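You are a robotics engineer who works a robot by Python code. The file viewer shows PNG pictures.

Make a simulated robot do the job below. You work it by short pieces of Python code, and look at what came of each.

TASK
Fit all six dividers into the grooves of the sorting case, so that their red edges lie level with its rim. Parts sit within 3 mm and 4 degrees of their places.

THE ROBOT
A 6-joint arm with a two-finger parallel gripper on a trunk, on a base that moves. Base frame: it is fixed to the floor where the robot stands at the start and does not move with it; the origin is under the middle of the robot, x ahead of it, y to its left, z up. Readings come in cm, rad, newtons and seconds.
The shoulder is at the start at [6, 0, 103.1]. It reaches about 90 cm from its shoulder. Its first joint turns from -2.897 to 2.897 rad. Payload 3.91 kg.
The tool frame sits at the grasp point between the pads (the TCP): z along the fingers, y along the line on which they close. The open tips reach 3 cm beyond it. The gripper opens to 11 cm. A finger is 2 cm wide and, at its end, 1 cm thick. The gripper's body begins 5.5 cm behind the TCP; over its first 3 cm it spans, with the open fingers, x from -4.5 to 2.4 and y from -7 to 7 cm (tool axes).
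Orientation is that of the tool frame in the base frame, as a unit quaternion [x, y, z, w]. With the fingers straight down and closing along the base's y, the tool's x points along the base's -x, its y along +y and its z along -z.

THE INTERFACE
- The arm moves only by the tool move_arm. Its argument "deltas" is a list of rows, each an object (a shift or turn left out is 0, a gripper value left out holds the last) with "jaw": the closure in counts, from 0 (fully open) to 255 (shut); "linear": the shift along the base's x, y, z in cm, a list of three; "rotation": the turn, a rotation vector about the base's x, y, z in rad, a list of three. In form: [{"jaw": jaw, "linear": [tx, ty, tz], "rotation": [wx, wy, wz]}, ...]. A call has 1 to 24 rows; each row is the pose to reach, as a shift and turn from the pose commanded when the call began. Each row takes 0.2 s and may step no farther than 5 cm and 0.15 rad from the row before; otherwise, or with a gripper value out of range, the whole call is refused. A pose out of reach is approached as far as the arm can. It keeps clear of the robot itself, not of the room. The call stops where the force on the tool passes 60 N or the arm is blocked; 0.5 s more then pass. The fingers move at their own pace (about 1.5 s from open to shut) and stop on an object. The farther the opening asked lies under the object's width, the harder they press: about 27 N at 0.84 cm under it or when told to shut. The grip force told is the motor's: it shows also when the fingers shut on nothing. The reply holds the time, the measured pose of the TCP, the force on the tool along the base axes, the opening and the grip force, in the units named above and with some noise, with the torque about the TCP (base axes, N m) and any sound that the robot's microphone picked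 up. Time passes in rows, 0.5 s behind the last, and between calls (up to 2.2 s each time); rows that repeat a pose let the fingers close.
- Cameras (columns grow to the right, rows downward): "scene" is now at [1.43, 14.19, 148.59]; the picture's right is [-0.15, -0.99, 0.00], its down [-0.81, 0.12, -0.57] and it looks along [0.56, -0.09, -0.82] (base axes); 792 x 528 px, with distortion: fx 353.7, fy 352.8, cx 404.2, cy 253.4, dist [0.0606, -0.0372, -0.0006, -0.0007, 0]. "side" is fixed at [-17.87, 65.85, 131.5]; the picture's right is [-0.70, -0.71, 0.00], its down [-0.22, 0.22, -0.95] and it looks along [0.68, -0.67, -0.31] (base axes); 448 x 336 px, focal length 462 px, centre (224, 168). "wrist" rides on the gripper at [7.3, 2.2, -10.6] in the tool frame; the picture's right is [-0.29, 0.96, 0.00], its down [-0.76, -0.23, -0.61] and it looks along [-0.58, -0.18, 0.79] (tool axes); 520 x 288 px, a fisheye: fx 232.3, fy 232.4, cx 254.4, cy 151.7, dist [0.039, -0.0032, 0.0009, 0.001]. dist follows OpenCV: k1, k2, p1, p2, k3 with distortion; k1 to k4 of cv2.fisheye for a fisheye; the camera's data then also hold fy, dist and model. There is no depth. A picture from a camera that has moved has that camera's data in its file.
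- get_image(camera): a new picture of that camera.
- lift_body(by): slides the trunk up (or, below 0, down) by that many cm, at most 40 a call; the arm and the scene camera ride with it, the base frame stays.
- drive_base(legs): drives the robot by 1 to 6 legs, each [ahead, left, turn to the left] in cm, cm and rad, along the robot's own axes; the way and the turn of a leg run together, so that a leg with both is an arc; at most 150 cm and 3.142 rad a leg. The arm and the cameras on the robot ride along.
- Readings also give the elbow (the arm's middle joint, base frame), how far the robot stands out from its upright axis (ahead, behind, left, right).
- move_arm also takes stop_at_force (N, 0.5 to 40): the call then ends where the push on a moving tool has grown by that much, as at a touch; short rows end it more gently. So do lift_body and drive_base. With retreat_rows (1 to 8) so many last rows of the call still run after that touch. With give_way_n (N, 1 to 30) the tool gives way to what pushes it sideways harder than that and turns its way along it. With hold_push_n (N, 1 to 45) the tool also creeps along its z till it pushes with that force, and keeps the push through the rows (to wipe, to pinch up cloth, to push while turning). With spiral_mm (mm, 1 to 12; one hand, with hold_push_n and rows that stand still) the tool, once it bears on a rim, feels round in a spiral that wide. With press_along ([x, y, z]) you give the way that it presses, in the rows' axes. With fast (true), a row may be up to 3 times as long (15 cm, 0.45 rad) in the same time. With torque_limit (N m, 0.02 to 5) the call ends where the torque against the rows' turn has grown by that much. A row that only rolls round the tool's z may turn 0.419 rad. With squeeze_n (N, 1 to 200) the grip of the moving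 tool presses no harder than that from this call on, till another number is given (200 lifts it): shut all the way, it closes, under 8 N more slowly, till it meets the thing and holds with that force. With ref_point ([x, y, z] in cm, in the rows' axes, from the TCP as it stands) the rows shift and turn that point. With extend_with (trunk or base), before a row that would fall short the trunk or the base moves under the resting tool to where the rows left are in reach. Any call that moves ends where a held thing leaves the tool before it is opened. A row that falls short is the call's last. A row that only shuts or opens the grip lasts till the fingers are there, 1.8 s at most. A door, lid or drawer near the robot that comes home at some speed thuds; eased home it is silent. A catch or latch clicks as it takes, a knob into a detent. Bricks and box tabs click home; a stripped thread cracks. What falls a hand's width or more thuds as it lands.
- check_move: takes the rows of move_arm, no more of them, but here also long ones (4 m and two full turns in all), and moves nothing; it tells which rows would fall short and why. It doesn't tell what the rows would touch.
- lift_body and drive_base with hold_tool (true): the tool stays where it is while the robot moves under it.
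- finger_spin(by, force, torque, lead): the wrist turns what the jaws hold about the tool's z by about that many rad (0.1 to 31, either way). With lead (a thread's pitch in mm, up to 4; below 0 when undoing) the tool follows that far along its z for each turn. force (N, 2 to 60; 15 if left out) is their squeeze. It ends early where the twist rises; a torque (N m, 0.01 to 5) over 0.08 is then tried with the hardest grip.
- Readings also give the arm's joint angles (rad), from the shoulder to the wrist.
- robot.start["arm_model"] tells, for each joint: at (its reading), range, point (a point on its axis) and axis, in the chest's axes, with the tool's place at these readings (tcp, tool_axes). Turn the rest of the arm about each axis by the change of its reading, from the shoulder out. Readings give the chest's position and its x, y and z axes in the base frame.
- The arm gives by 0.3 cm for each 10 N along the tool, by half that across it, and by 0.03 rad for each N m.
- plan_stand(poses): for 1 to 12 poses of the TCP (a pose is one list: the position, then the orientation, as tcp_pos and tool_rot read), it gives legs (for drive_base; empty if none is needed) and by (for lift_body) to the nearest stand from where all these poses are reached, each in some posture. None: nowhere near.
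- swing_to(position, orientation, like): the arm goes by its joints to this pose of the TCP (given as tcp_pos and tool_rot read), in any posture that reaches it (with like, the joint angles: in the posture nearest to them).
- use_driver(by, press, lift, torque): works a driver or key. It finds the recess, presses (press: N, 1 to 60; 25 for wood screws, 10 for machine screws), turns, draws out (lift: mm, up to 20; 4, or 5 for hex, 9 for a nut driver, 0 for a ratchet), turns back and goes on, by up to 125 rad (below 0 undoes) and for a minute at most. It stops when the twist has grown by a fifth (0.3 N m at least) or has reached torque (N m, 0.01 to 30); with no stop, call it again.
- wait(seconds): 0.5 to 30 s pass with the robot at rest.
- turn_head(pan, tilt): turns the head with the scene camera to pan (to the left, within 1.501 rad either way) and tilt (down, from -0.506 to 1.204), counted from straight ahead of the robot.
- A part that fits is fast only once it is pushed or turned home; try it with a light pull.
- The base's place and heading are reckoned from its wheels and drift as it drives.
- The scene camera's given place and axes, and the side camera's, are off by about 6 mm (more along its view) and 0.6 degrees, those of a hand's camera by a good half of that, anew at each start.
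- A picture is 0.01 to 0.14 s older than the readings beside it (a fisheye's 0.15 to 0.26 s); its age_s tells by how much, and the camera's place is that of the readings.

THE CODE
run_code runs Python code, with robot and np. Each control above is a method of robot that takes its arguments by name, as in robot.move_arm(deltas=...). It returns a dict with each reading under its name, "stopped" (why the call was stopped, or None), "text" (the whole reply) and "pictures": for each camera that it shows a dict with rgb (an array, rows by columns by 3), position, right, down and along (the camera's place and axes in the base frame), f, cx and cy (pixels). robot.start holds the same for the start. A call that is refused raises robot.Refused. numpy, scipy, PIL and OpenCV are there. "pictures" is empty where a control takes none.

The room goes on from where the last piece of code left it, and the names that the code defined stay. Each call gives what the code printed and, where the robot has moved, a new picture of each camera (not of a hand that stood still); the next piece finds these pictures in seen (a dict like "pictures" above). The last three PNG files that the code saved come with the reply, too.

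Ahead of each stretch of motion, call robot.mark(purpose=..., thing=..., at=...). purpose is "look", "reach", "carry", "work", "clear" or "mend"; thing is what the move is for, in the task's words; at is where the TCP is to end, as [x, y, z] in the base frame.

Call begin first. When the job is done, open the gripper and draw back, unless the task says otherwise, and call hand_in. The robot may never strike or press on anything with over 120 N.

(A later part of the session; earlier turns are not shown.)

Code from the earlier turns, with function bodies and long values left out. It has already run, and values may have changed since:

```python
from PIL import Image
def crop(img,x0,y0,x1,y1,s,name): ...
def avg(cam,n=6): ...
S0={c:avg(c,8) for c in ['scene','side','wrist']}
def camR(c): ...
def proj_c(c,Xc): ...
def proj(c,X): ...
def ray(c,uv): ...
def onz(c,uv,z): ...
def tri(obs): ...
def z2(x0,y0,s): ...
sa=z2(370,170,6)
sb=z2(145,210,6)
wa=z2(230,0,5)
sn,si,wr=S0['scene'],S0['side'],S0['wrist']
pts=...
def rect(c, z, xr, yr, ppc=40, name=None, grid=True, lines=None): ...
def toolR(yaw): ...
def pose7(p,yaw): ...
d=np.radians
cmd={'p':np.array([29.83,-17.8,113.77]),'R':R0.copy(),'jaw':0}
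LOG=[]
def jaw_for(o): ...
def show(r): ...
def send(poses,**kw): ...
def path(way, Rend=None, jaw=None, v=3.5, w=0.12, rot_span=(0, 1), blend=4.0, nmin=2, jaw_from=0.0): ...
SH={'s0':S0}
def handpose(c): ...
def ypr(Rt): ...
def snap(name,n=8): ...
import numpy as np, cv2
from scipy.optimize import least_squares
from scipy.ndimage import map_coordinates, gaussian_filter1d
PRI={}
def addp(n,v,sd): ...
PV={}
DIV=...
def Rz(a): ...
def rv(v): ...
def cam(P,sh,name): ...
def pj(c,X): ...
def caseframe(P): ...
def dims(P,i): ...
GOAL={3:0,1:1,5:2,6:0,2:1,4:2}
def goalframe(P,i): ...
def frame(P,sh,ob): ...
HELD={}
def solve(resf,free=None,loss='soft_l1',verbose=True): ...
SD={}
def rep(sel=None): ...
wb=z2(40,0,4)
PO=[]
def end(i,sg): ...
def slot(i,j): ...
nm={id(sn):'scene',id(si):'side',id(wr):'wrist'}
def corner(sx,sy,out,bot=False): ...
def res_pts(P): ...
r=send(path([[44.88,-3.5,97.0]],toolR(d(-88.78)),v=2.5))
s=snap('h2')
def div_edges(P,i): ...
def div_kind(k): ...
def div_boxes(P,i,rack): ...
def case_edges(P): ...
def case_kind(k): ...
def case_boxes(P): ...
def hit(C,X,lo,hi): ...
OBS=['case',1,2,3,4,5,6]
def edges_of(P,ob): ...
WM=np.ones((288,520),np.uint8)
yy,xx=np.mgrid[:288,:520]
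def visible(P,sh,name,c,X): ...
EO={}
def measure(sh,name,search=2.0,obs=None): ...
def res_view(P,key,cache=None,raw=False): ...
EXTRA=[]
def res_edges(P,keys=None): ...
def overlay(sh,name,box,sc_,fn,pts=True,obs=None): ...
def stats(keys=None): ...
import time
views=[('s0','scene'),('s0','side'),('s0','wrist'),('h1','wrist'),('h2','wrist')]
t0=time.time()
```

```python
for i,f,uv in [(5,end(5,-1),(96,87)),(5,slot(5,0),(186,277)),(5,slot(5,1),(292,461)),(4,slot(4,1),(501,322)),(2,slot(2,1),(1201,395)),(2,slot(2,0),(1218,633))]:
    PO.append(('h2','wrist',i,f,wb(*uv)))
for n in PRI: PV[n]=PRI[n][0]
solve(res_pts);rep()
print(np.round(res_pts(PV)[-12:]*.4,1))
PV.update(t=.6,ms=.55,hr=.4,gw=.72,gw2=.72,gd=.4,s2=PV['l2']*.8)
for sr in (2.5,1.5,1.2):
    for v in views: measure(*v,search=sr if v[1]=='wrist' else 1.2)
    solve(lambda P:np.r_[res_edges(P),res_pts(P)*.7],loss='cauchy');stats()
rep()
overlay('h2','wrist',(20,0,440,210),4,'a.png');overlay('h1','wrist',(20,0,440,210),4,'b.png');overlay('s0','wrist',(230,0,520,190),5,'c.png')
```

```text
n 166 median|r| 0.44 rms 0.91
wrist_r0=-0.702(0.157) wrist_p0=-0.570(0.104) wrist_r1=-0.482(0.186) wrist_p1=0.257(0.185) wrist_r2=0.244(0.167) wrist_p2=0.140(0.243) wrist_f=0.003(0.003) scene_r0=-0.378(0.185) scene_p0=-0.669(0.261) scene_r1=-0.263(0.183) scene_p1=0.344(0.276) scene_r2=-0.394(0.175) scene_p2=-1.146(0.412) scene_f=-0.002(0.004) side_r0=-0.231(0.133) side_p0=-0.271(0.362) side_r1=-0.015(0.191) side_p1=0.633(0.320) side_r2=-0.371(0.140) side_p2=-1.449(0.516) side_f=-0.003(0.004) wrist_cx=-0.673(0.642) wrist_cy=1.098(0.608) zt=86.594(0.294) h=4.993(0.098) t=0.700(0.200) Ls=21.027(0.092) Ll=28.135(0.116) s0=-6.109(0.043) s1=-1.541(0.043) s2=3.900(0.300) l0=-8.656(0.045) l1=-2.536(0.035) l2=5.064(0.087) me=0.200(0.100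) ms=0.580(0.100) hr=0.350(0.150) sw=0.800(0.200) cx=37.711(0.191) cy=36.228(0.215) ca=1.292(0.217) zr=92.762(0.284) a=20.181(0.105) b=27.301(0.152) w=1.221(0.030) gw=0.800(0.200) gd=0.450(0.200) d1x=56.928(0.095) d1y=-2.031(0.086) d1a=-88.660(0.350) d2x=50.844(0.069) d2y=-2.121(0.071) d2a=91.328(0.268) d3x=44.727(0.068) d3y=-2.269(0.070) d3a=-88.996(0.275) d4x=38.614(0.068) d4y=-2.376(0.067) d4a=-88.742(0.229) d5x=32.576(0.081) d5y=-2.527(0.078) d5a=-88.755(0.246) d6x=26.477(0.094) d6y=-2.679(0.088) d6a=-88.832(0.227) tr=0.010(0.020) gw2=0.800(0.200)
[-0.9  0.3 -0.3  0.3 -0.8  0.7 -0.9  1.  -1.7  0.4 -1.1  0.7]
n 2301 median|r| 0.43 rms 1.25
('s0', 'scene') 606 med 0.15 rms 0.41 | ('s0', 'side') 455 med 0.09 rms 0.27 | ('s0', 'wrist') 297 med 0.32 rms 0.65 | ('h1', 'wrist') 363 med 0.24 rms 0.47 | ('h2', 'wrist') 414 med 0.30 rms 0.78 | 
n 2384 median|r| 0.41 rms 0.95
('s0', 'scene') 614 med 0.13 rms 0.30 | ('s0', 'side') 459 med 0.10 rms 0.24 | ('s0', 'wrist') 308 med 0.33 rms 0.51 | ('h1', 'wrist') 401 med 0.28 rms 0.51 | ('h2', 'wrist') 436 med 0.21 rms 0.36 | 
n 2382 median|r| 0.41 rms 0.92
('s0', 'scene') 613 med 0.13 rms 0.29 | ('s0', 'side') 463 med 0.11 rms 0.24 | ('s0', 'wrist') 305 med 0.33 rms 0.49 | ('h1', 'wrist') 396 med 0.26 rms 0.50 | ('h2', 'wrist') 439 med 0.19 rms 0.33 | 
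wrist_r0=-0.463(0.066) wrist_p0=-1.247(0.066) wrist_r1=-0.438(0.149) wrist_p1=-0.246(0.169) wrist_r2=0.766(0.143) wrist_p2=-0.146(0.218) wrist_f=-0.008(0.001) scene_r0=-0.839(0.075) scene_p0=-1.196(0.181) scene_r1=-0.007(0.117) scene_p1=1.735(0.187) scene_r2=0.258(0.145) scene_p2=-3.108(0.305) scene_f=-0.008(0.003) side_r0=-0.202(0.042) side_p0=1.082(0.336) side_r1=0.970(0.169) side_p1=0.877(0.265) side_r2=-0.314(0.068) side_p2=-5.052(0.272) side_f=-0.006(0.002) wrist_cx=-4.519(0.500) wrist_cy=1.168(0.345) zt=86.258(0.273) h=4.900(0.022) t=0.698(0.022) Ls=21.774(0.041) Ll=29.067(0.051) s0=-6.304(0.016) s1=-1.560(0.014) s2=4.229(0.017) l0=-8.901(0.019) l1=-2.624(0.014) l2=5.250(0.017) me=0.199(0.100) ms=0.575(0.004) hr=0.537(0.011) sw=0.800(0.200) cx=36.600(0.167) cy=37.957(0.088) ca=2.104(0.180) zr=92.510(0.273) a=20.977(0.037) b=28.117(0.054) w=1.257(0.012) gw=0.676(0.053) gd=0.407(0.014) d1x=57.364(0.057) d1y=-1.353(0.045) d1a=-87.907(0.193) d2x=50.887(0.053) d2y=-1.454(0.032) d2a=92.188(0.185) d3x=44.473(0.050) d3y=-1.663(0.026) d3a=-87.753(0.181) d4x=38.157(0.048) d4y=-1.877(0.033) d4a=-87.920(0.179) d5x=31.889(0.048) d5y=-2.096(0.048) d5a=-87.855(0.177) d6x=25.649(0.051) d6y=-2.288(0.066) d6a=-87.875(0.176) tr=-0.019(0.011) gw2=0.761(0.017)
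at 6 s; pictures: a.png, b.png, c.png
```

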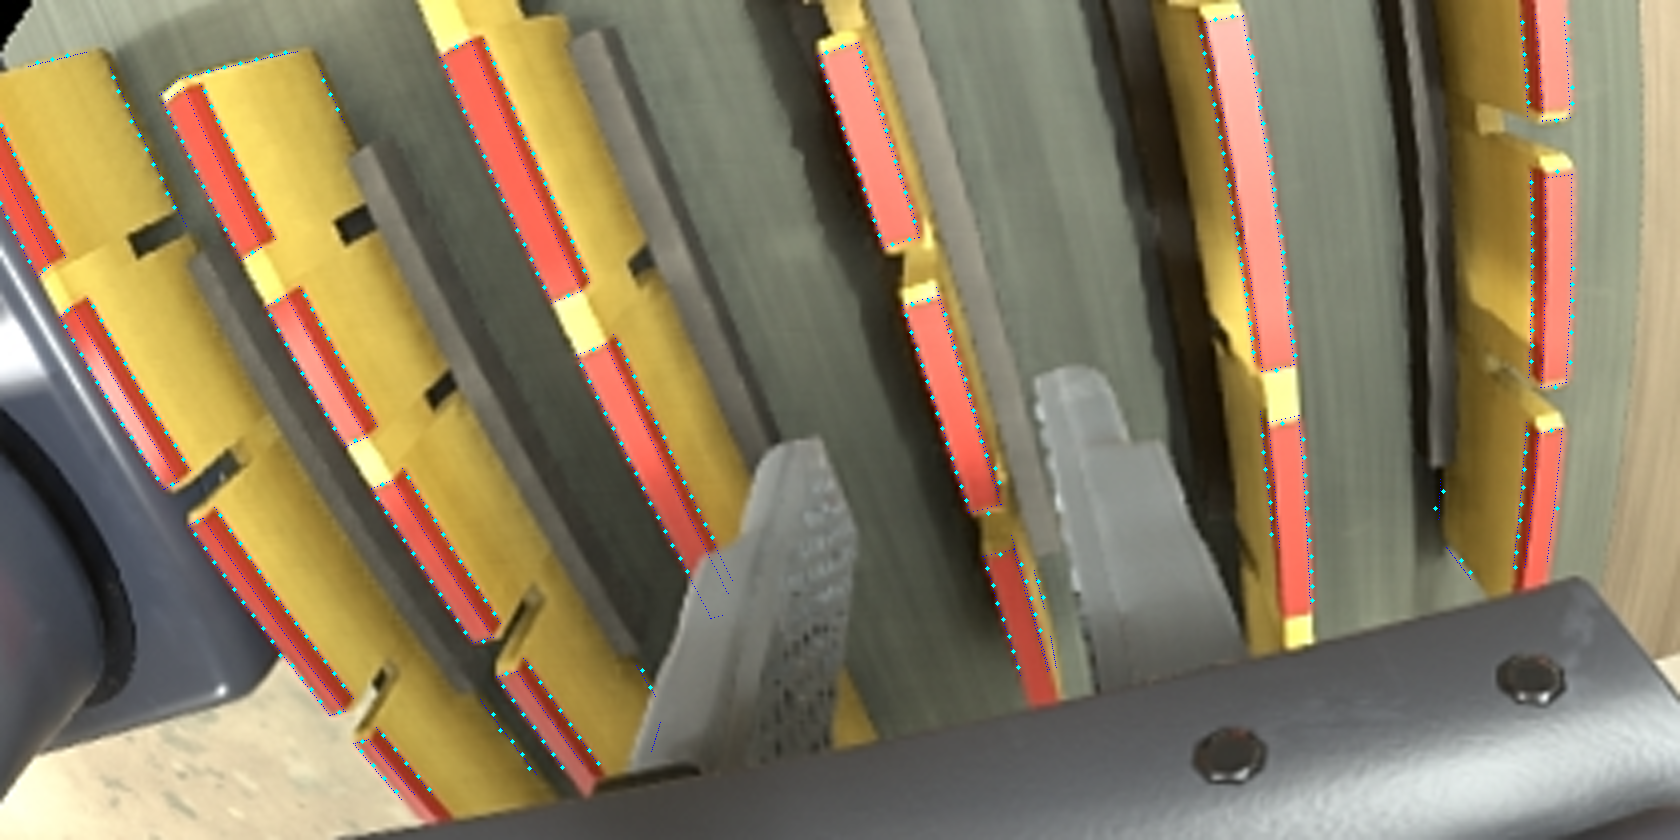

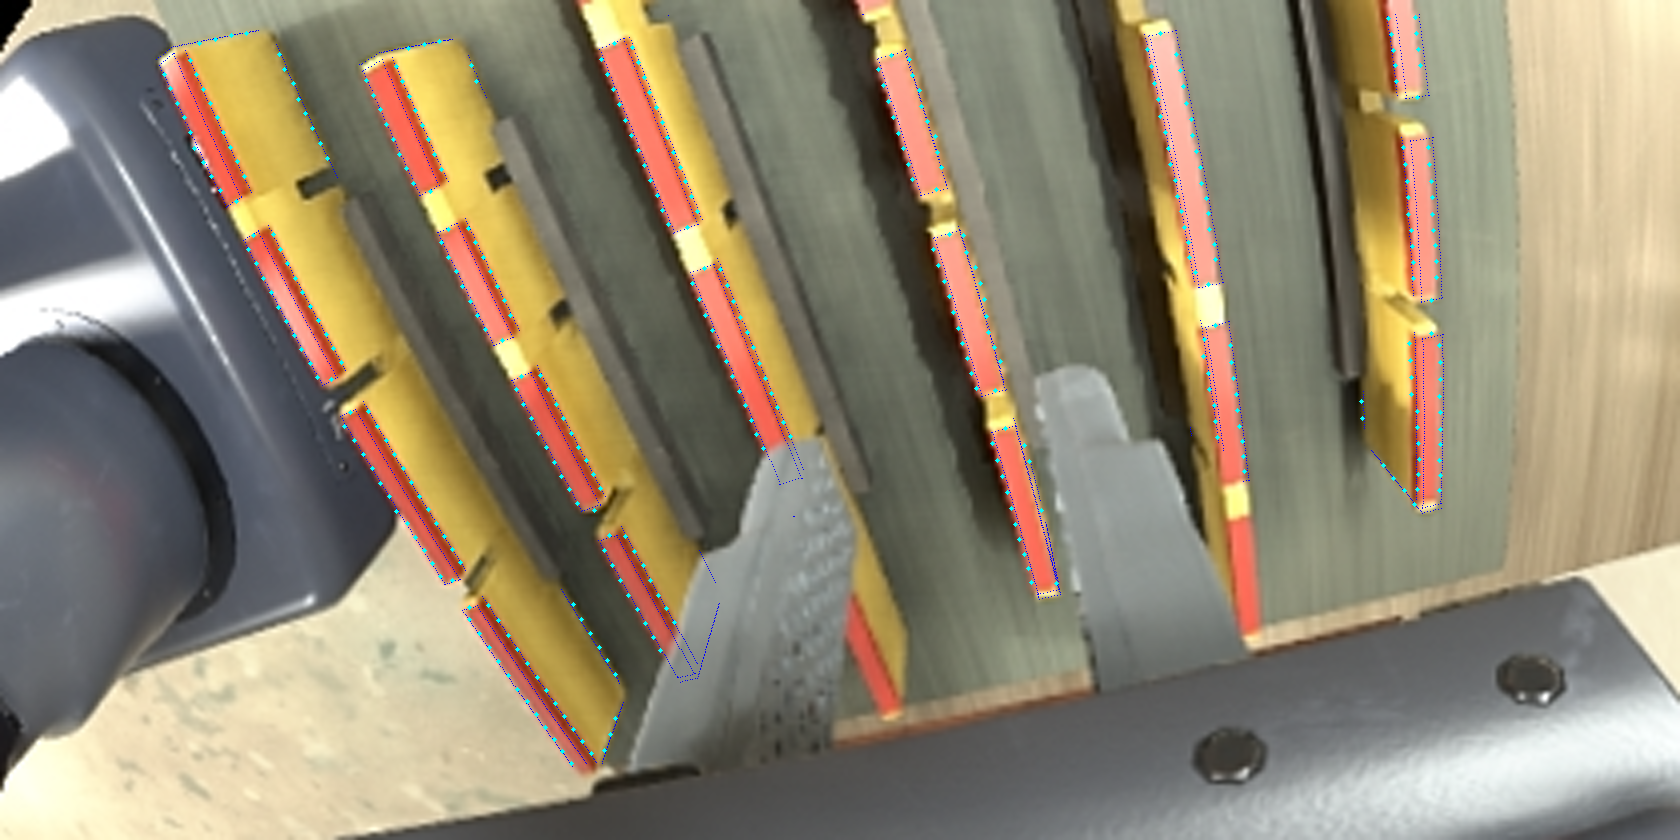

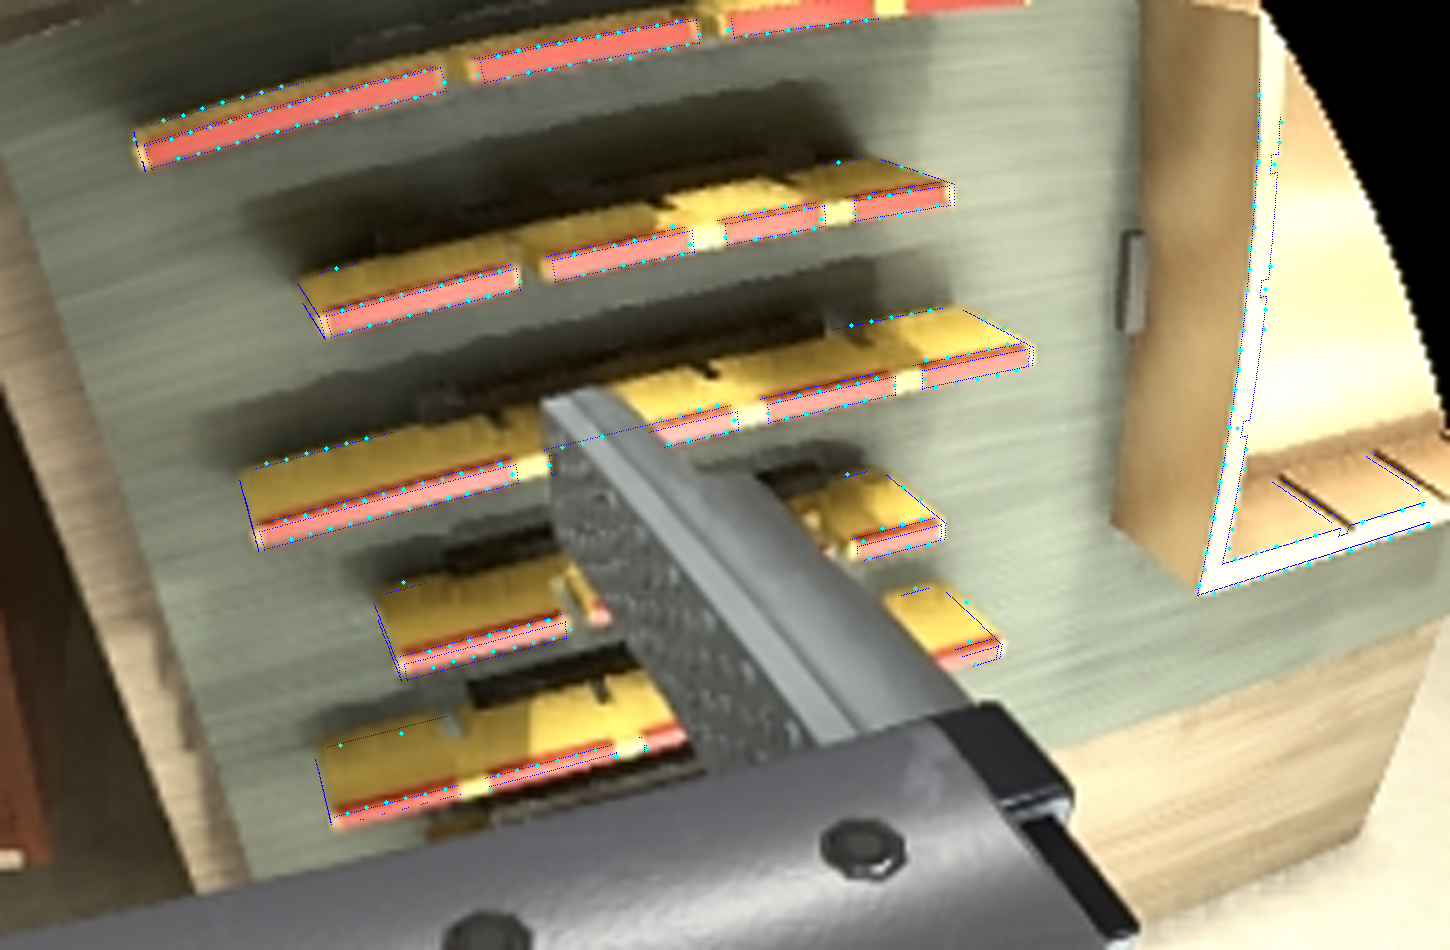

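```python
src=open('ba.py').read()
def cam(P,sh,name):
    c=SH[sh][name]
    if '_R' not in c: c['_R']=camR(c)
    q={k:c[k] for k in ('f','cx','cy','fy','dist','model','rgb','f32') if k in c}
    M0=c['_R'];p0=c['position']
    if name=='wrist' and f'{sh}_x' in P:
        Q=rv([P[f'{sh}_r{k}'] for k in range(3)]);tp=SH[sh]['p']
        p0=tp+Q@(p0-tp)+[P[f'{sh}_x'],P[f'{sh}_y'],P[f'{sh}_z']];M0=M0@Q.T
    M=rv([P[f'{name}_r{k}'] for k in range(3)])@M0
    q['position']=p0+np.array([P[f'{name}_p{k}'] for k in range(3)])@M0
    q['fy']=c.get('fy',c['f'])*(1+P[name+'_f']);q['f']=c['f']*(1+P[name+'_f'])
    if name=='wrist': q['cx']+=P['wrist_cx'];q['cy']+=P['wrist_cy']
    q['right'],q['down'],q['along']=M;q['M']=M
    return q
def hand(P,sh):
    p,M=SH[sh]['p'],SH[sh]['R']
    if f'{sh}_x' in P: return p+[P[f'{sh}_x'],P[f'{sh}_y'],P[f'{sh}_z']],rv([P[f'{sh}_r{k}'] for k in range(3)])@M
    return p,M
def addshot(sh,sp=.15,sr=.15):
    for k in 'xyz': addp(f'{sh}_{k}',0,sp)
    for k in range(3): addp(f'{sh}_r{k}',0,np.radians(sr))
for sh in ['s0','h1','h2']: addshot(sh)
for c in ['wrist','scene','side']: addp(c+'_f',0,.002)
addp('wrist_cx',-.25,.4);addp('wrist_cy',-.25,.4)
for n in PRI: PV[n]=PRI[n][0]
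solve(res_pts)
PV.update(t=.6,ms=.55,hr=.45,gw=.72,gw2=.72,gd=.4,s2=PV['l2']*.8)
for sr in (2.,1.5,1.2):
    for v in views: measure(*v,search=sr if v[1]=='wrist' else 1.2)
    solve(lambda P:np.r_[res_edges(P),res_pts(P)*.7],loss='cauchy');stats()
rep()
ref=SH['h2']['wrist']['f32']
for i in range(6):
    g=robot.get_image(camera='wrist')['pictures']['wrist'];print(g['age_s'],g['position'],np.abs(cv2.blur(g['rgb']-ref,(3,3))).mean().round(2))
g=seen['wrist'];print(g['age_s'],g['position'],np.abs(cv2.blur(g['rgb']-ref,(3,3))).mean().round(2))
```

```text
n 166 median|r| 0.33 rms 0.46
n 2341 median|r| 0.27 rms 0.92
('s0', 'scene') 599 med 0.12 rms 0.30 | ('s0', 'side') 453 med 0.07 rms 0.19 | ('s0', 'wrist') 293 med 0.28 rms 0.52 | ('h1', 'wrist') 394 med 0.17 rms 0.46 | ('h2', 'wrist') 436 med 0.10 rms 0.35 | 
n 2328 median|r| 0.26 rms 0.83
('s0', 'scene') 604 med 0.11 rms 0.24 | ('s0', 'side') 453 med 0.07 rms 0.23 | ('s0', 'wrist') 292 med 0.27 rms 0.49 | ('h1', 'wrist') 373 med 0.16 rms 0.42 | ('h2', 'wrist') 440 med 0.10 rms 0.32 | 
n 2352 median|r| 0.25 rms 0.75
('s0', 'scene') 604 med 0.11 rms 0.22 | ('s0', 'side') 451 med 0.07 rms 0.23 | ('s0', 'wrist') 293 med 0.25 rms 0.47 | ('h1', 'wrist') 399 med 0.14 rms 0.31 | ('h2', 'wrist') 439 med 0.09 rms 0.31 | 
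wrist_r0=-0.253(0.115) wrist_p0=-0.068(0.132) wrist_r1=-0.125(0.155) wrist_p1=0.142(0.192) wrist_r2=0.351(0.169) wrist_p2=0.325(0.252) wrist_f=0.001(0.001) scene_r0=-0.549(0.074) scene_p0=-0.398(0.218) scene_r1=-0.277(0.125) scene_p1=-0.056(0.215) scene_r2=-0.395(0.160) scene_p2=-0.113(0.383) scene_f=-0.001(0.002) side_r0=-0.122(0.044) side_p0=0.009(0.345) side_r1=0.164(0.185) side_p1=0.051(0.274) side_r2=-0.427(0.071) side_p2=0.071(0.518) side_f=-0.000(0.002) wrist_cx=-0.444(0.366) wrist_cy=-0.217(0.356) zt=87.304(0.299) h=4.769(0.032) t=0.572(0.022) Ls=20.669(0.104) Ll=27.638(0.138) s0=-6.003(0.032) s1=-1.513(0.015) s2=4.001(0.025) l0=-8.484(0.043) l1=-2.507(0.017) l2=4.973(0.028) me=0.200(0.100) ms=0.555(0.005) hr=0.540(0.010) sw=0.800(0.200) cx=38.144(0.199) cy=35.406(0.263) ca=1.279(0.197) zr=93.199(0.290) a=19.970(0.099) b=26.918(0.133) w=1.205(0.013) gw=0.666(0.052) gd=0.397(0.014) d1x=57.041(0.147) d1y=-2.164(0.146) d1a=-88.687(0.208) d2x=51.058(0.133) d2y=-2.259(0.138) d2a=91.309(0.201) d3x=45.000(0.126) d3y=-2.407(0.133) d3a=-88.739(0.199) d4x=39.020(0.126) d4y=-2.538(0.131) d4a=-88.727(0.196) d5x=33.023(0.132) d5y=-2.685(0.133) d5a=-88.766(0.198) d6x=27.030(0.144) d6y=-2.807(0.137) d6a=-88.816(0.196) tr=0.021(0.011) gw2=0.734(0.016) s0_x=0.010(0.141) s0_y=0.021(0.141) s0_z=-0.027(0.100) s0_r0=-0.073(0.108) s0_r1=-0.142(0.107) s0_r2=-0.033(0.094) h1_x=0.091(0.103) h1_y=0.017(0.103) h1_z=-0.095(0.087) h1_r0=0.042(0.099) h1_r1=-0.079(0.095) h1_r2=0.061(0.088) h2_x=-0.142(0.103) h2_y=-0.051(0.103) h2_z=0.116(0.095) h2_r0=0.160(0.096) h2_r1=0.013(0.093) h2_r2=0.039(0.089)
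0.167 [ 46.97   3.81 107.58] 2.7
0.167 [ 46.97   3.81 107.58] 2.47
0.167 [ 46.97   3.81 107.58] 7.15
0.167 [ 46.97   3.81 107.58] 9.72
0.167 [ 46.97   3.81 107.58] 4.12
0.167 [ 46.97   3.81 107.58] 0.49
0.167 [ 46.97   3.81 107.58] 6.71
at 6 s; pictures: none, as the robot has not moved
```

```python
r=robot.wait(seconds=0.5);show(r)
s=snap('h3');s['open']=r['opening'];addshot('h3')
for k in ['x','y','z','r0','r1','r2']: PV['h3_'+k]=PV['h2_'+k]
for sr in (3,2,1.2):
    measure('h3','wrist',sr);solve(lambda P:res_edges(P,[('h3','wrist')]),free=lambda n:n.startswith('h3_'),loss='cauchy')
rep(lambda n:n[:3] in('h2_','h3_'));stats()
print(s['wrist']['age_s'],SH['h2']['wrist']['age_s'],SH['h1']['wrist']['age_s'])
```

```text
{'t': 6.4, 'stopped': None, 'tcp_pos': [44.91, -3.46, 97.08], 'tool_rot': [0.698, 0.716, -0.001, 0.0], 'ft_force': [0.1, -0.1, -0.3], 'ft_torque': [0.01, 0.01, -0.01], 'opening': 3.37, 'grip_force': 0.1}
   ['mean force: [0.6, -0.09, 0.26]']
h3 hand [44.92 -3.53 97.04] [ -0.2    0.1  -88.47] cmd [44.88 -3.5  97.  ] [  0.     0.   -88.78] scene [  1.51  14.21 148.59]
n 439 median|r| 0.22 rms 1.23
n 442 median|r| 0.22 rms 0.87
n 440 median|r| 0.18 rms 0.66
h2_x=-0.142(0.103) h2_y=-0.051(0.103) h2_z=0.116(0.095) h2_r0=0.160(0.096) h2_r1=0.013(0.093) h2_r2=0.039(0.089) h3_x=-0.144(0.005) h3_y=-0.099(0.007) h3_z=-0.005(0.006) h3_r0=0.142(0.047) h3_r1=-0.023(0.027) h3_r2=0.028(0.021)
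('s0', 'scene') 604 med 0.11 rms 0.22 | ('s0', 'side') 451 med 0.07 rms 0.23 | ('s0', 'wrist') 293 med 0.25 rms 0.47 | ('h1', 'wrist') 399 med 0.14 rms 0.31 | ('h2', 'wrist') 439 med 0.09 rms 0.31 | ('h3', 'wrist') 440 med 0.09 rms 0.32 | 
0.178 0.167 0.155
at 6 s; pictures: scene, wrist, side
```

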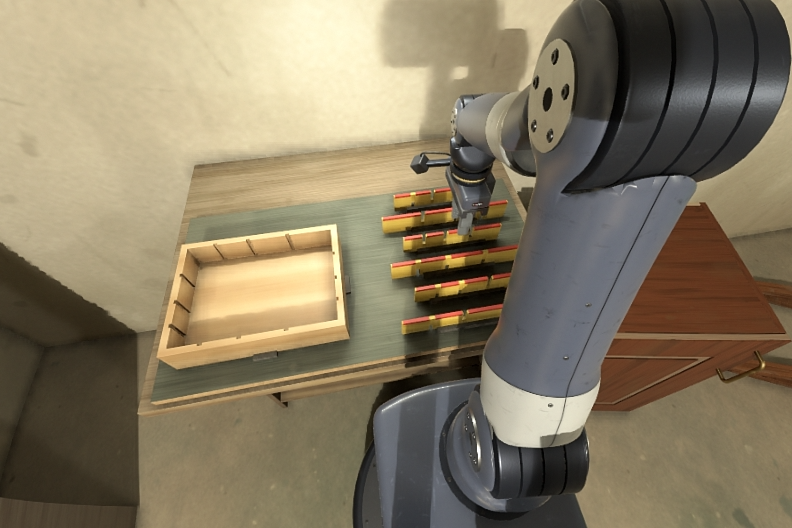

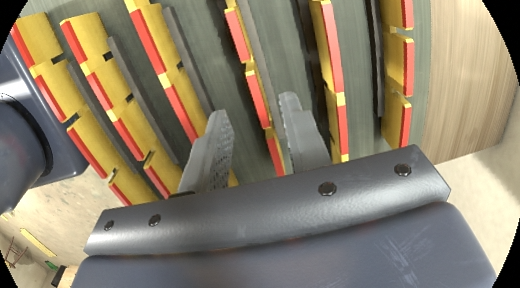

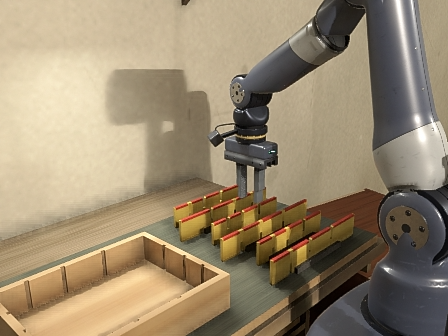

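```python
def crops(lst,s,name):
    ims=[cv2.resize(im[y0:y0+h,x0:x0+w],None,fx=s,fy=s,interpolation=cv2.INTER_CUBIC) for im,x0,y0,w,h in lst]
    Image.fromarray(np.concatenate(ims,1)).save(name)
crops([(S0['wrist']['rgb'],125,115,70,70),(S0['wrist']['rgb'],330,65,70,70)],10,'a.png')
crops([(SH['h3']['wrist']['rgb'],175,100,70,70),(SH['h3']['wrist']['rgb'],265,80,70,70)],10,'b.png')
```

```text
at 6 s; pictures: a.png, b.png
```

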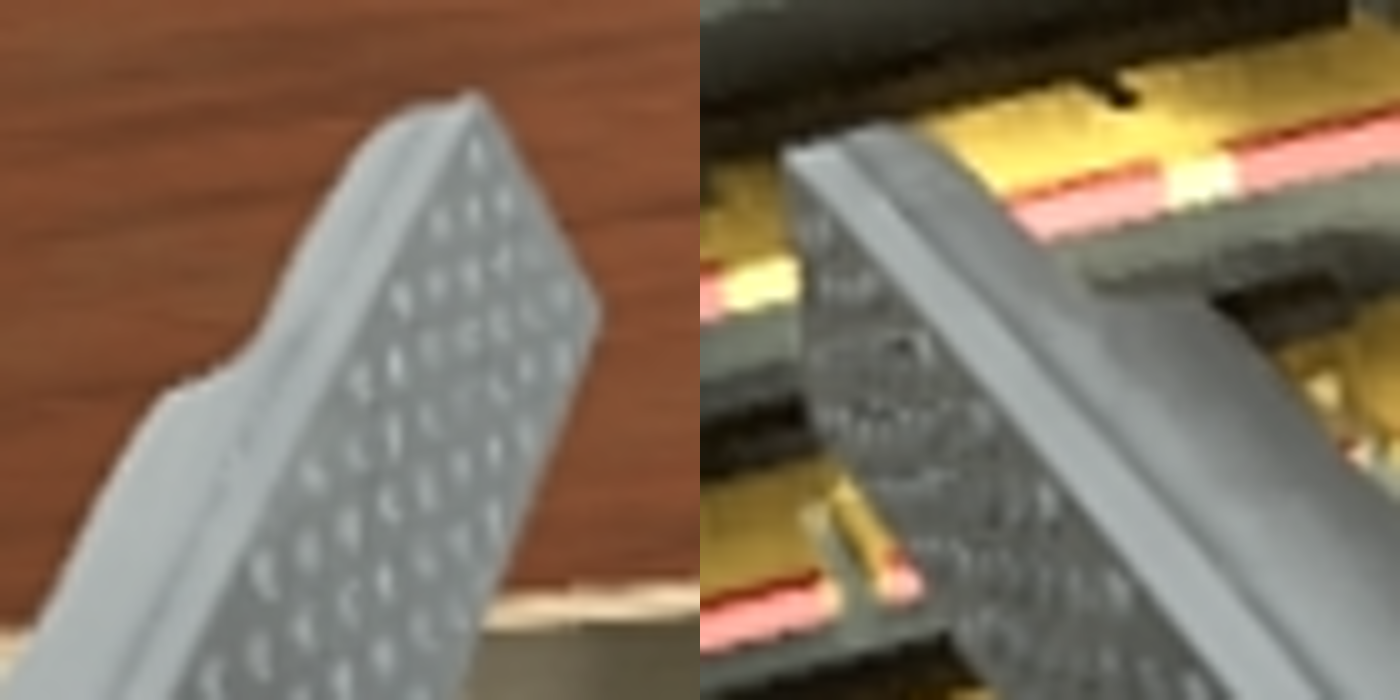

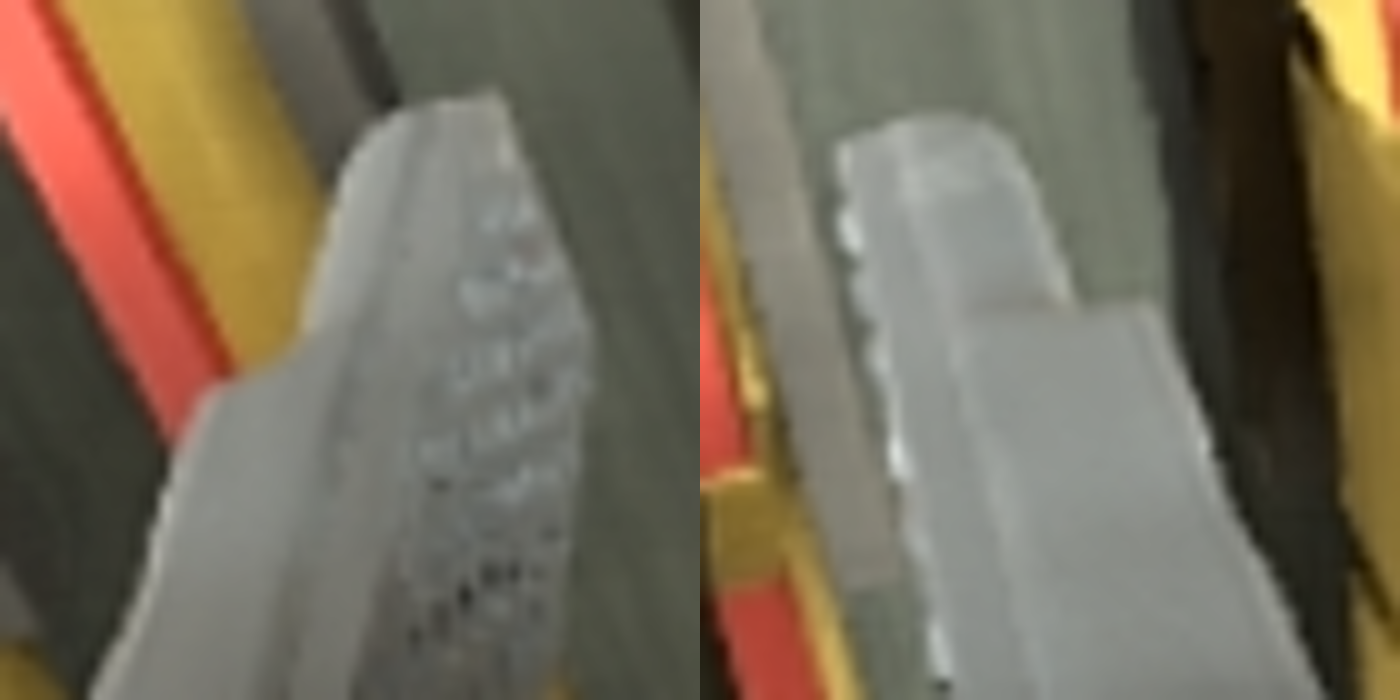

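```python
fl0,fr0,fl1,fr1=z2(125,115,10),z2(330-70,65,10),z2(175,100,10),z2(265-70,80,10)
FO=[('s0',-1,'A',fl0(476,89)),('s0',-1,'B',fl0(603,312)),('s0',-1,'C',fl0(170,392)),('s0',1,'A',fr0(782,155)),('s0',1,'B',fr0(811,430)),('s0',1,'C',fr0(1208,301)),
    ('h3',-1,'A',fl1(497,92)),('h3',-1,'B',fl1(596,345)),('h3',-1,'C',fl1(209,387)),('h3',1,'A',fr1(838,145)),('h3',1,'C',fr1(1155,303))]
for n,v,sd_ in [('fax',1,.1),('faz',3,.08),('fay',0,.05),('fcx',1.1,.3),('fcy',1.5,.4),('fcz',.3,1)]: addp(n,v,sd_)
def res_fing(P):
    out=[]
    for sh,sg,k,uv in FO:
        g=SH[sh]['open']/2
        X=[P['fcx'],sg*(g+P['fcy']),P['fcz']] if k=='C' else [P['fax']*(1 if k=='A' else -1),sg*(g+P['fay']),P['faz']]
        p,M=hand(P,sh);out.append((pj(cam(P,sh,'wrist'),p+M@X)[0]-uv)/.35)
    return np.concatenate(out)
EXTRA.append(res_fing)
def frame(P,sh,ob):
    if ob=='case': return caseframe(P)
    st=SH[sh].get('state',{}).get(ob,'rack')
    if st=='rack': return np.array([P[f'd{ob}x'],P[f'd{ob}y'],P['zt']+P['h']]),Rz(P[f'd{ob}a'])
    if st=='in':
        o,M=goalframe(P,ob)
        return o+M@[P[f'i{ob}x'],P[f'i{ob}y'],P[f'i{ob}z']],M@rv([P[f'i{ob}rx'],P[f'i{ob}ry'],P[f'i{ob}rz']])
    p,M=hand(P,sh)
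    return p+M@[P[st+'x'],P[st+'y'],P[st+'z']],M@rv([P[st+'rx'],P[st+'ry'],P[st+'rz']])@HELD[st]
for sh in ['s0','h1','h2','h3']:
    for k in 'xyz': PRI[f'{sh}_{k}']=(0,.08)
    for k in range(3): PRI[f'{sh}_r{k}']=(0,np.radians(.08))
views.append(('h3','wrist'))
for sr in (1.5,1.2):
    for v in views: measure(*v,search=sr if v[1]=='wrist' else 1.2)
    solve(lambda P:np.r_[res_edges(P),res_pts(P)*.5],loss='cauchy')
stats();rep();print(res_fing(PV)*.35)
p,M=hand(PV,'h3');o,Md=frame(PV,'h3',3);print('div in tool',(o-p)@M,np.degrees(np.arcsin((M.T@Md)[1,0])))
```

```text
n 2790 median|r| 0.26 rms 0.77
n 2807 median|r| 0.26 rms 0.7
('s0', 'scene') 599 med 0.11 rms 0.22 | ('s0', 'side') 457 med 0.08 rms 0.23 | ('s0', 'wrist') 291 med 0.22 rms 0.45 | ('h1', 'wrist') 394 med 0.14 rms 0.30 | ('h2', 'wrist') 437 med 0.11 rms 0.29 | ('h3', 'wrist') 441 med 0.11 rms 0.29 | 
wrist_r0=-0.318(0.084) wrist_p0=-0.129(0.021) wrist_r1=-0.233(0.101) wrist_p1=0.223(0.051) wrist_r2=0.529(0.066) wrist_p2=0.578(0.089) wrist_f=0.002(0.001) scene_r0=-0.695(0.072) scene_p0=-0.019(0.121) scene_r1=-0.121(0.083) scene_p1=0.177(0.115) scene_r2=-0.243(0.077) scene_p2=0.221(0.215) scene_f=0.000(0.002) side_r0=-0.120(0.043) side_p0=0.519(0.173) side_r1=0.385(0.098) side_p1=0.162(0.120) side_r2=-0.400(0.046) side_p2=0.628(0.297) side_f=-0.000(0.002) wrist_cx=-0.628(0.356) wrist_cy=-0.336(0.340) zt=87.381(0.114) h=4.584(0.022) t=0.624(0.020) Ls=20.561(0.063) Ll=27.499(0.081) s0=-5.978(0.020) s1=-1.501(0.013) s2=3.990(0.018) l0=-8.448(0.026) l1=-2.496(0.014) l2=4.957(0.019) me=0.225(0.023) ms=0.554(0.003) hr=0.552(0.008) sw=0.800(0.200) cx=38.020(0.081) cy=35.077(0.122) ca=1.487(0.099) zr=93.102(0.109) a=19.906(0.058) b=26.788(0.080) w=1.202(0.012) gw=0.659(0.052) gd=0.394(0.013) d1x=57.007(0.062) d1y=-2.252(0.055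) d1a=-88.558(0.109) d2x=51.048(0.050) d2y=-2.372(0.051) d2a=91.448(0.101) d3x=44.994(0.043) d3y=-2.536(0.049) d3a=-88.549(0.096) d4x=39.037(0.042) d4y=-2.686(0.049) d4a=-88.548(0.094) d5x=33.061(0.047) d5y=-2.849(0.051) d5a=-88.572(0.097) d6x=27.095(0.057) d6y=-2.997(0.054) d6a=-88.587(0.096) tr=-0.011(0.010) gw2=0.731(0.016) s0_x=-0.054(0.064) s0_y=-0.021(0.060) s0_z=-0.039(0.055) s0_r0=-0.092(0.066) s0_r1=-0.143(0.065) s0_r2=-0.006(0.053) h1_x=0.177(0.044) h1_y=0.068(0.044) h1_z=-0.097(0.042) h1_r0=0.019(0.059) h1_r1=-0.053(0.052) h1_r2=0.013(0.045) h2_x=-0.062(0.044) h2_y=0.008(0.043) h2_z=0.131(0.044) h2_r0=0.086(0.055) h2_r1=-0.003(0.049) h2_r2=0.000(0.045) h3_x=-0.065(0.044) h3_y=-0.041(0.043) h3_z=0.011(0.044) h3_r0=0.070(0.055) h3_r1=-0.038(0.049) h3_r2=-0.010(0.045) fax=0.983(0.012) faz=2.990(0.077) fay=0.077(0.018) fcx=0.940(0.037) fcy=1.492(0.024) fcz=0.203(0.099)
[ 0.51  0.24 -0.01  0.33 -0.06 -0.03  0.05  0.11  0.18  0.16 -1.72 -0.1  -0.04 -0.39  0.05 -0.81 -0.1   0.41 -0.09 -0.06 -0.   -0.08]
div in tool [1.05 0.18 5.08] -0.06519592649632996
at 6 s; pictures: none, as the robot has not moved
```

```python
STATE={}
def shot(name,wait=True,sp=.08,sr=.08):
    global last
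    if wait: last=robot.wait(seconds=0.5);show(last)
    s=snap(name);s['open']=(last if wait else LOG[-1])['opening'];s['state']=dict(STATE);s['read']=(last if wait else LOG[-1]);s['cmd']=(cmd['p'].copy(),cmd['R'].copy());addshot(name,sp,sr);return s
def track(name,extra=lambda n:False,srs=(4,3,2,1.2),obs=None):
    for sr in srs:
        measure(name,'wrist',sr,obs=obs);solve(lambda P:res_view(P,(name,'wrist')),free=lambda n:n.startswith(name+'_') or extra(n),loss='cauchy',verbose=False)
    stats([(name,'wrist')]);rep(lambda n:n.startswith(name+'_') or extra(n))
def intool(sh,i):
    p,M=hand(PV,sh);o,Md=frame(PV,sh,i);print('div',i,'in tool',(o-p)@M,'yaw diff (div-tool) %.2f'%(((np.degrees(np.arctan2(Md[1,0],Md[0,0]))-ypr(M)[2])+90)%180-90))
r=send(path([[45.03,-3.5,92.2]],toolR(d(-88.7)),v=2.0))
s=shot('g3')
track('g3');intool('g3',3)
overlay('g3','wrist',(20,0,440,210),4,'a.png')
```

```text
{'t': 7.7, 'stopped': None, 'tcp_pos': [44.98, -3.59, 92.28], 'tool_rot': [0.698, 0.716, -0.001, 0.0], 'ft_force': [0.3, -0.1, 0.6], 'ft_torque': [-0.02, -0.02, -0.01], 'opening': 3.37, 'grip_force': 0.1}
   ["joints allow a turn about the tool's z of: [1.571, -4.363]"]
{'t': 8.2, 'stopped': None, 'tcp_pos': [45.0, -3.59, 92.3], 'tool_rot': [0.698, 0.716, -0.001, 0.0], 'ft_force': [-0.1, 0.0, -0.4], 'ft_torque': [-0.02, -0.03, 0.01], 'opening': 3.37, 'grip_force': 0.1}
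   ['mean force: [-0.11, 0.05, 0.01]']
g3 hand [45.02 -3.49 92.27] [ -0.18   0.14 -88.44] cmd [45.03 -3.5  92.2 ] [  0.    0.  -88.7] scene [  1.51  14.21 148.59]
('g3', 'wrist') 428 med 0.15 rms 0.26 | 
g3_x=-0.103(0.003) g3_y=-0.034(0.003) g3_z=0.036(0.004) g3_r0=0.103(0.041) g3_r1=-0.030(0.020) g3_r2=-0.042(0.019)
div 3 in tool [0.99 0.1  0.34] yaw diff (div-tool) -0.07
at 8 s; pictures: scene, wrist, side, a.png
```

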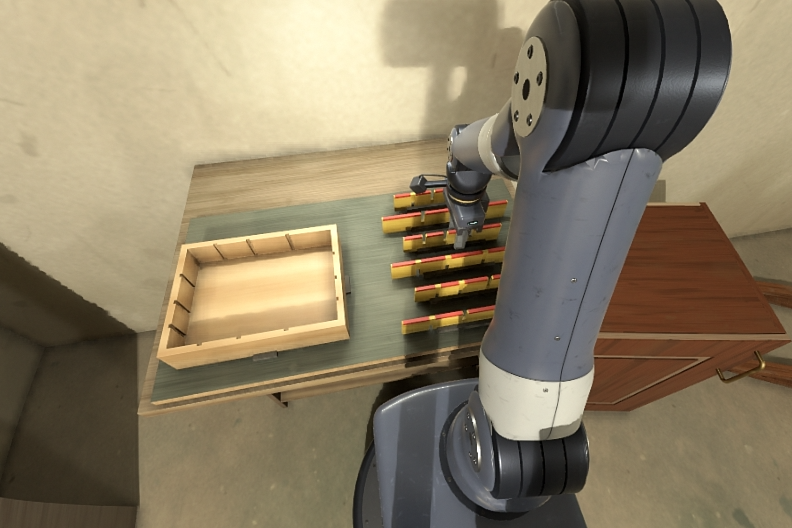

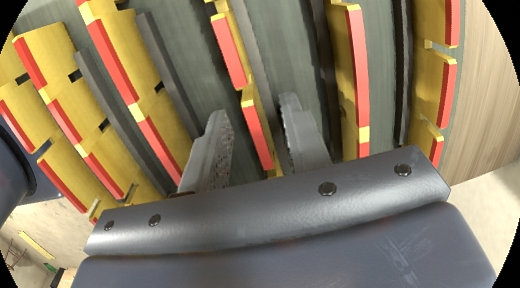

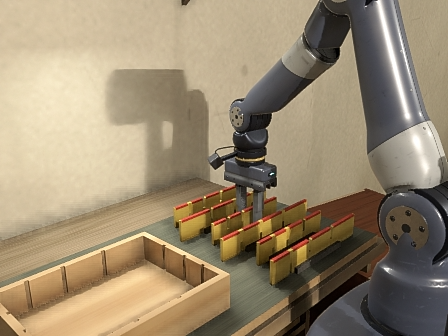

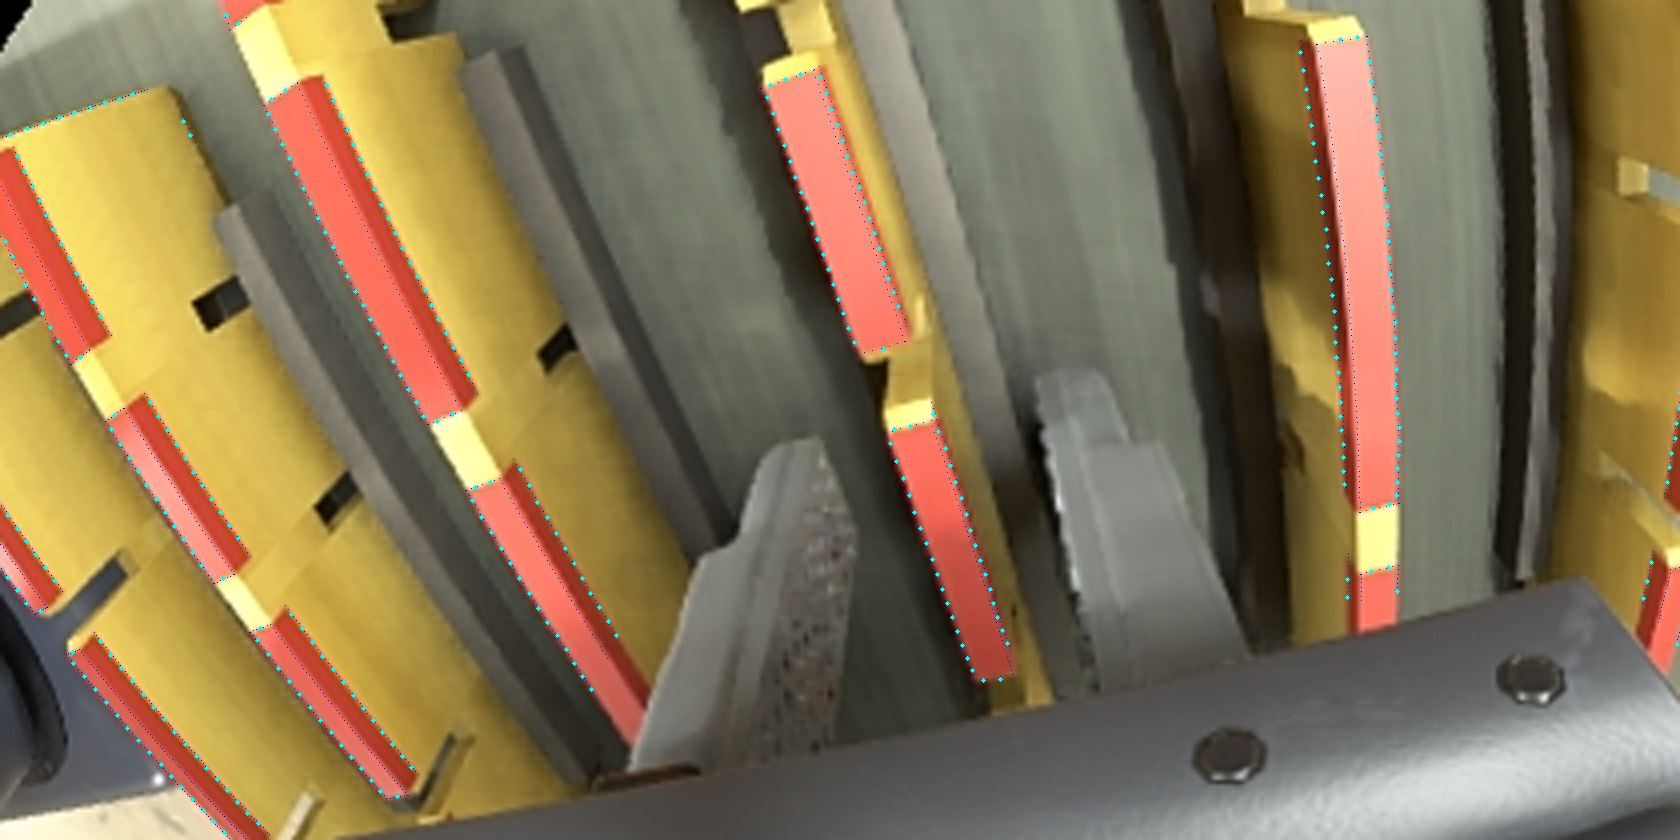

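```python
r=send([(cmd['p']+[.08,0,0],cmd['R'],255)]*4)
s=shot('c3')
track('c3');intool('c3',3)
overlay('c3','wrist',(20,0,440,210),4,'a.png')
```

```text
{'t': 9.5, 'stopped': None, 'tcp_pos': [45.05, -3.62, 92.33], 'tool_rot': [0.698, 0.716, -0.001, 0.0], 'ft_force': [0.3, 0.1, 0.4], 'ft_torque': [-0.01, -0.02, -0.06], 'opening': 0.52, 'grip_force': 26.5}
   ['mean force: [0.58, 0.04, -0.33]', "joints allow a turn about the tool's z of: [1.571, -4.363]"]
{'t': 10.0, 'stopped': None, 'tcp_pos': [45.05, -3.62, 92.33], 'tool_rot': [0.698, 0.716, -0.001, 0.0], 'ft_force': [0.5, 0.3, -1.2], 'ft_torque': [0.0, -0.03, -0.03], 'opening': 0.52, 'grip_force': 27.5}
   ['mean force: [0.5, 0.14, 0.42]']
c3 hand [45.16 -3.44 92.26] [ -0.22   0.1  -88.45] cmd [45.11 -3.5  92.2 ] [  0.    0.  -88.7] scene [  1.52  14.21 148.59]
('c3', 'wrist') 411 med 0.16 rms 0.26 | 
c3_x=-0.128(0.004) c3_y=-0.123(0.003) c3_z=0.050(0.004) c3_r0=0.088(0.041) c3_r1=0.029(0.020) c3_r2=-0.097(0.020)
div 3 in tool [ 1.03 -0.01  0.34] yaw diff (div-tool) -0.00
at 10 s; pictures: scene, wrist, side, a.png
```

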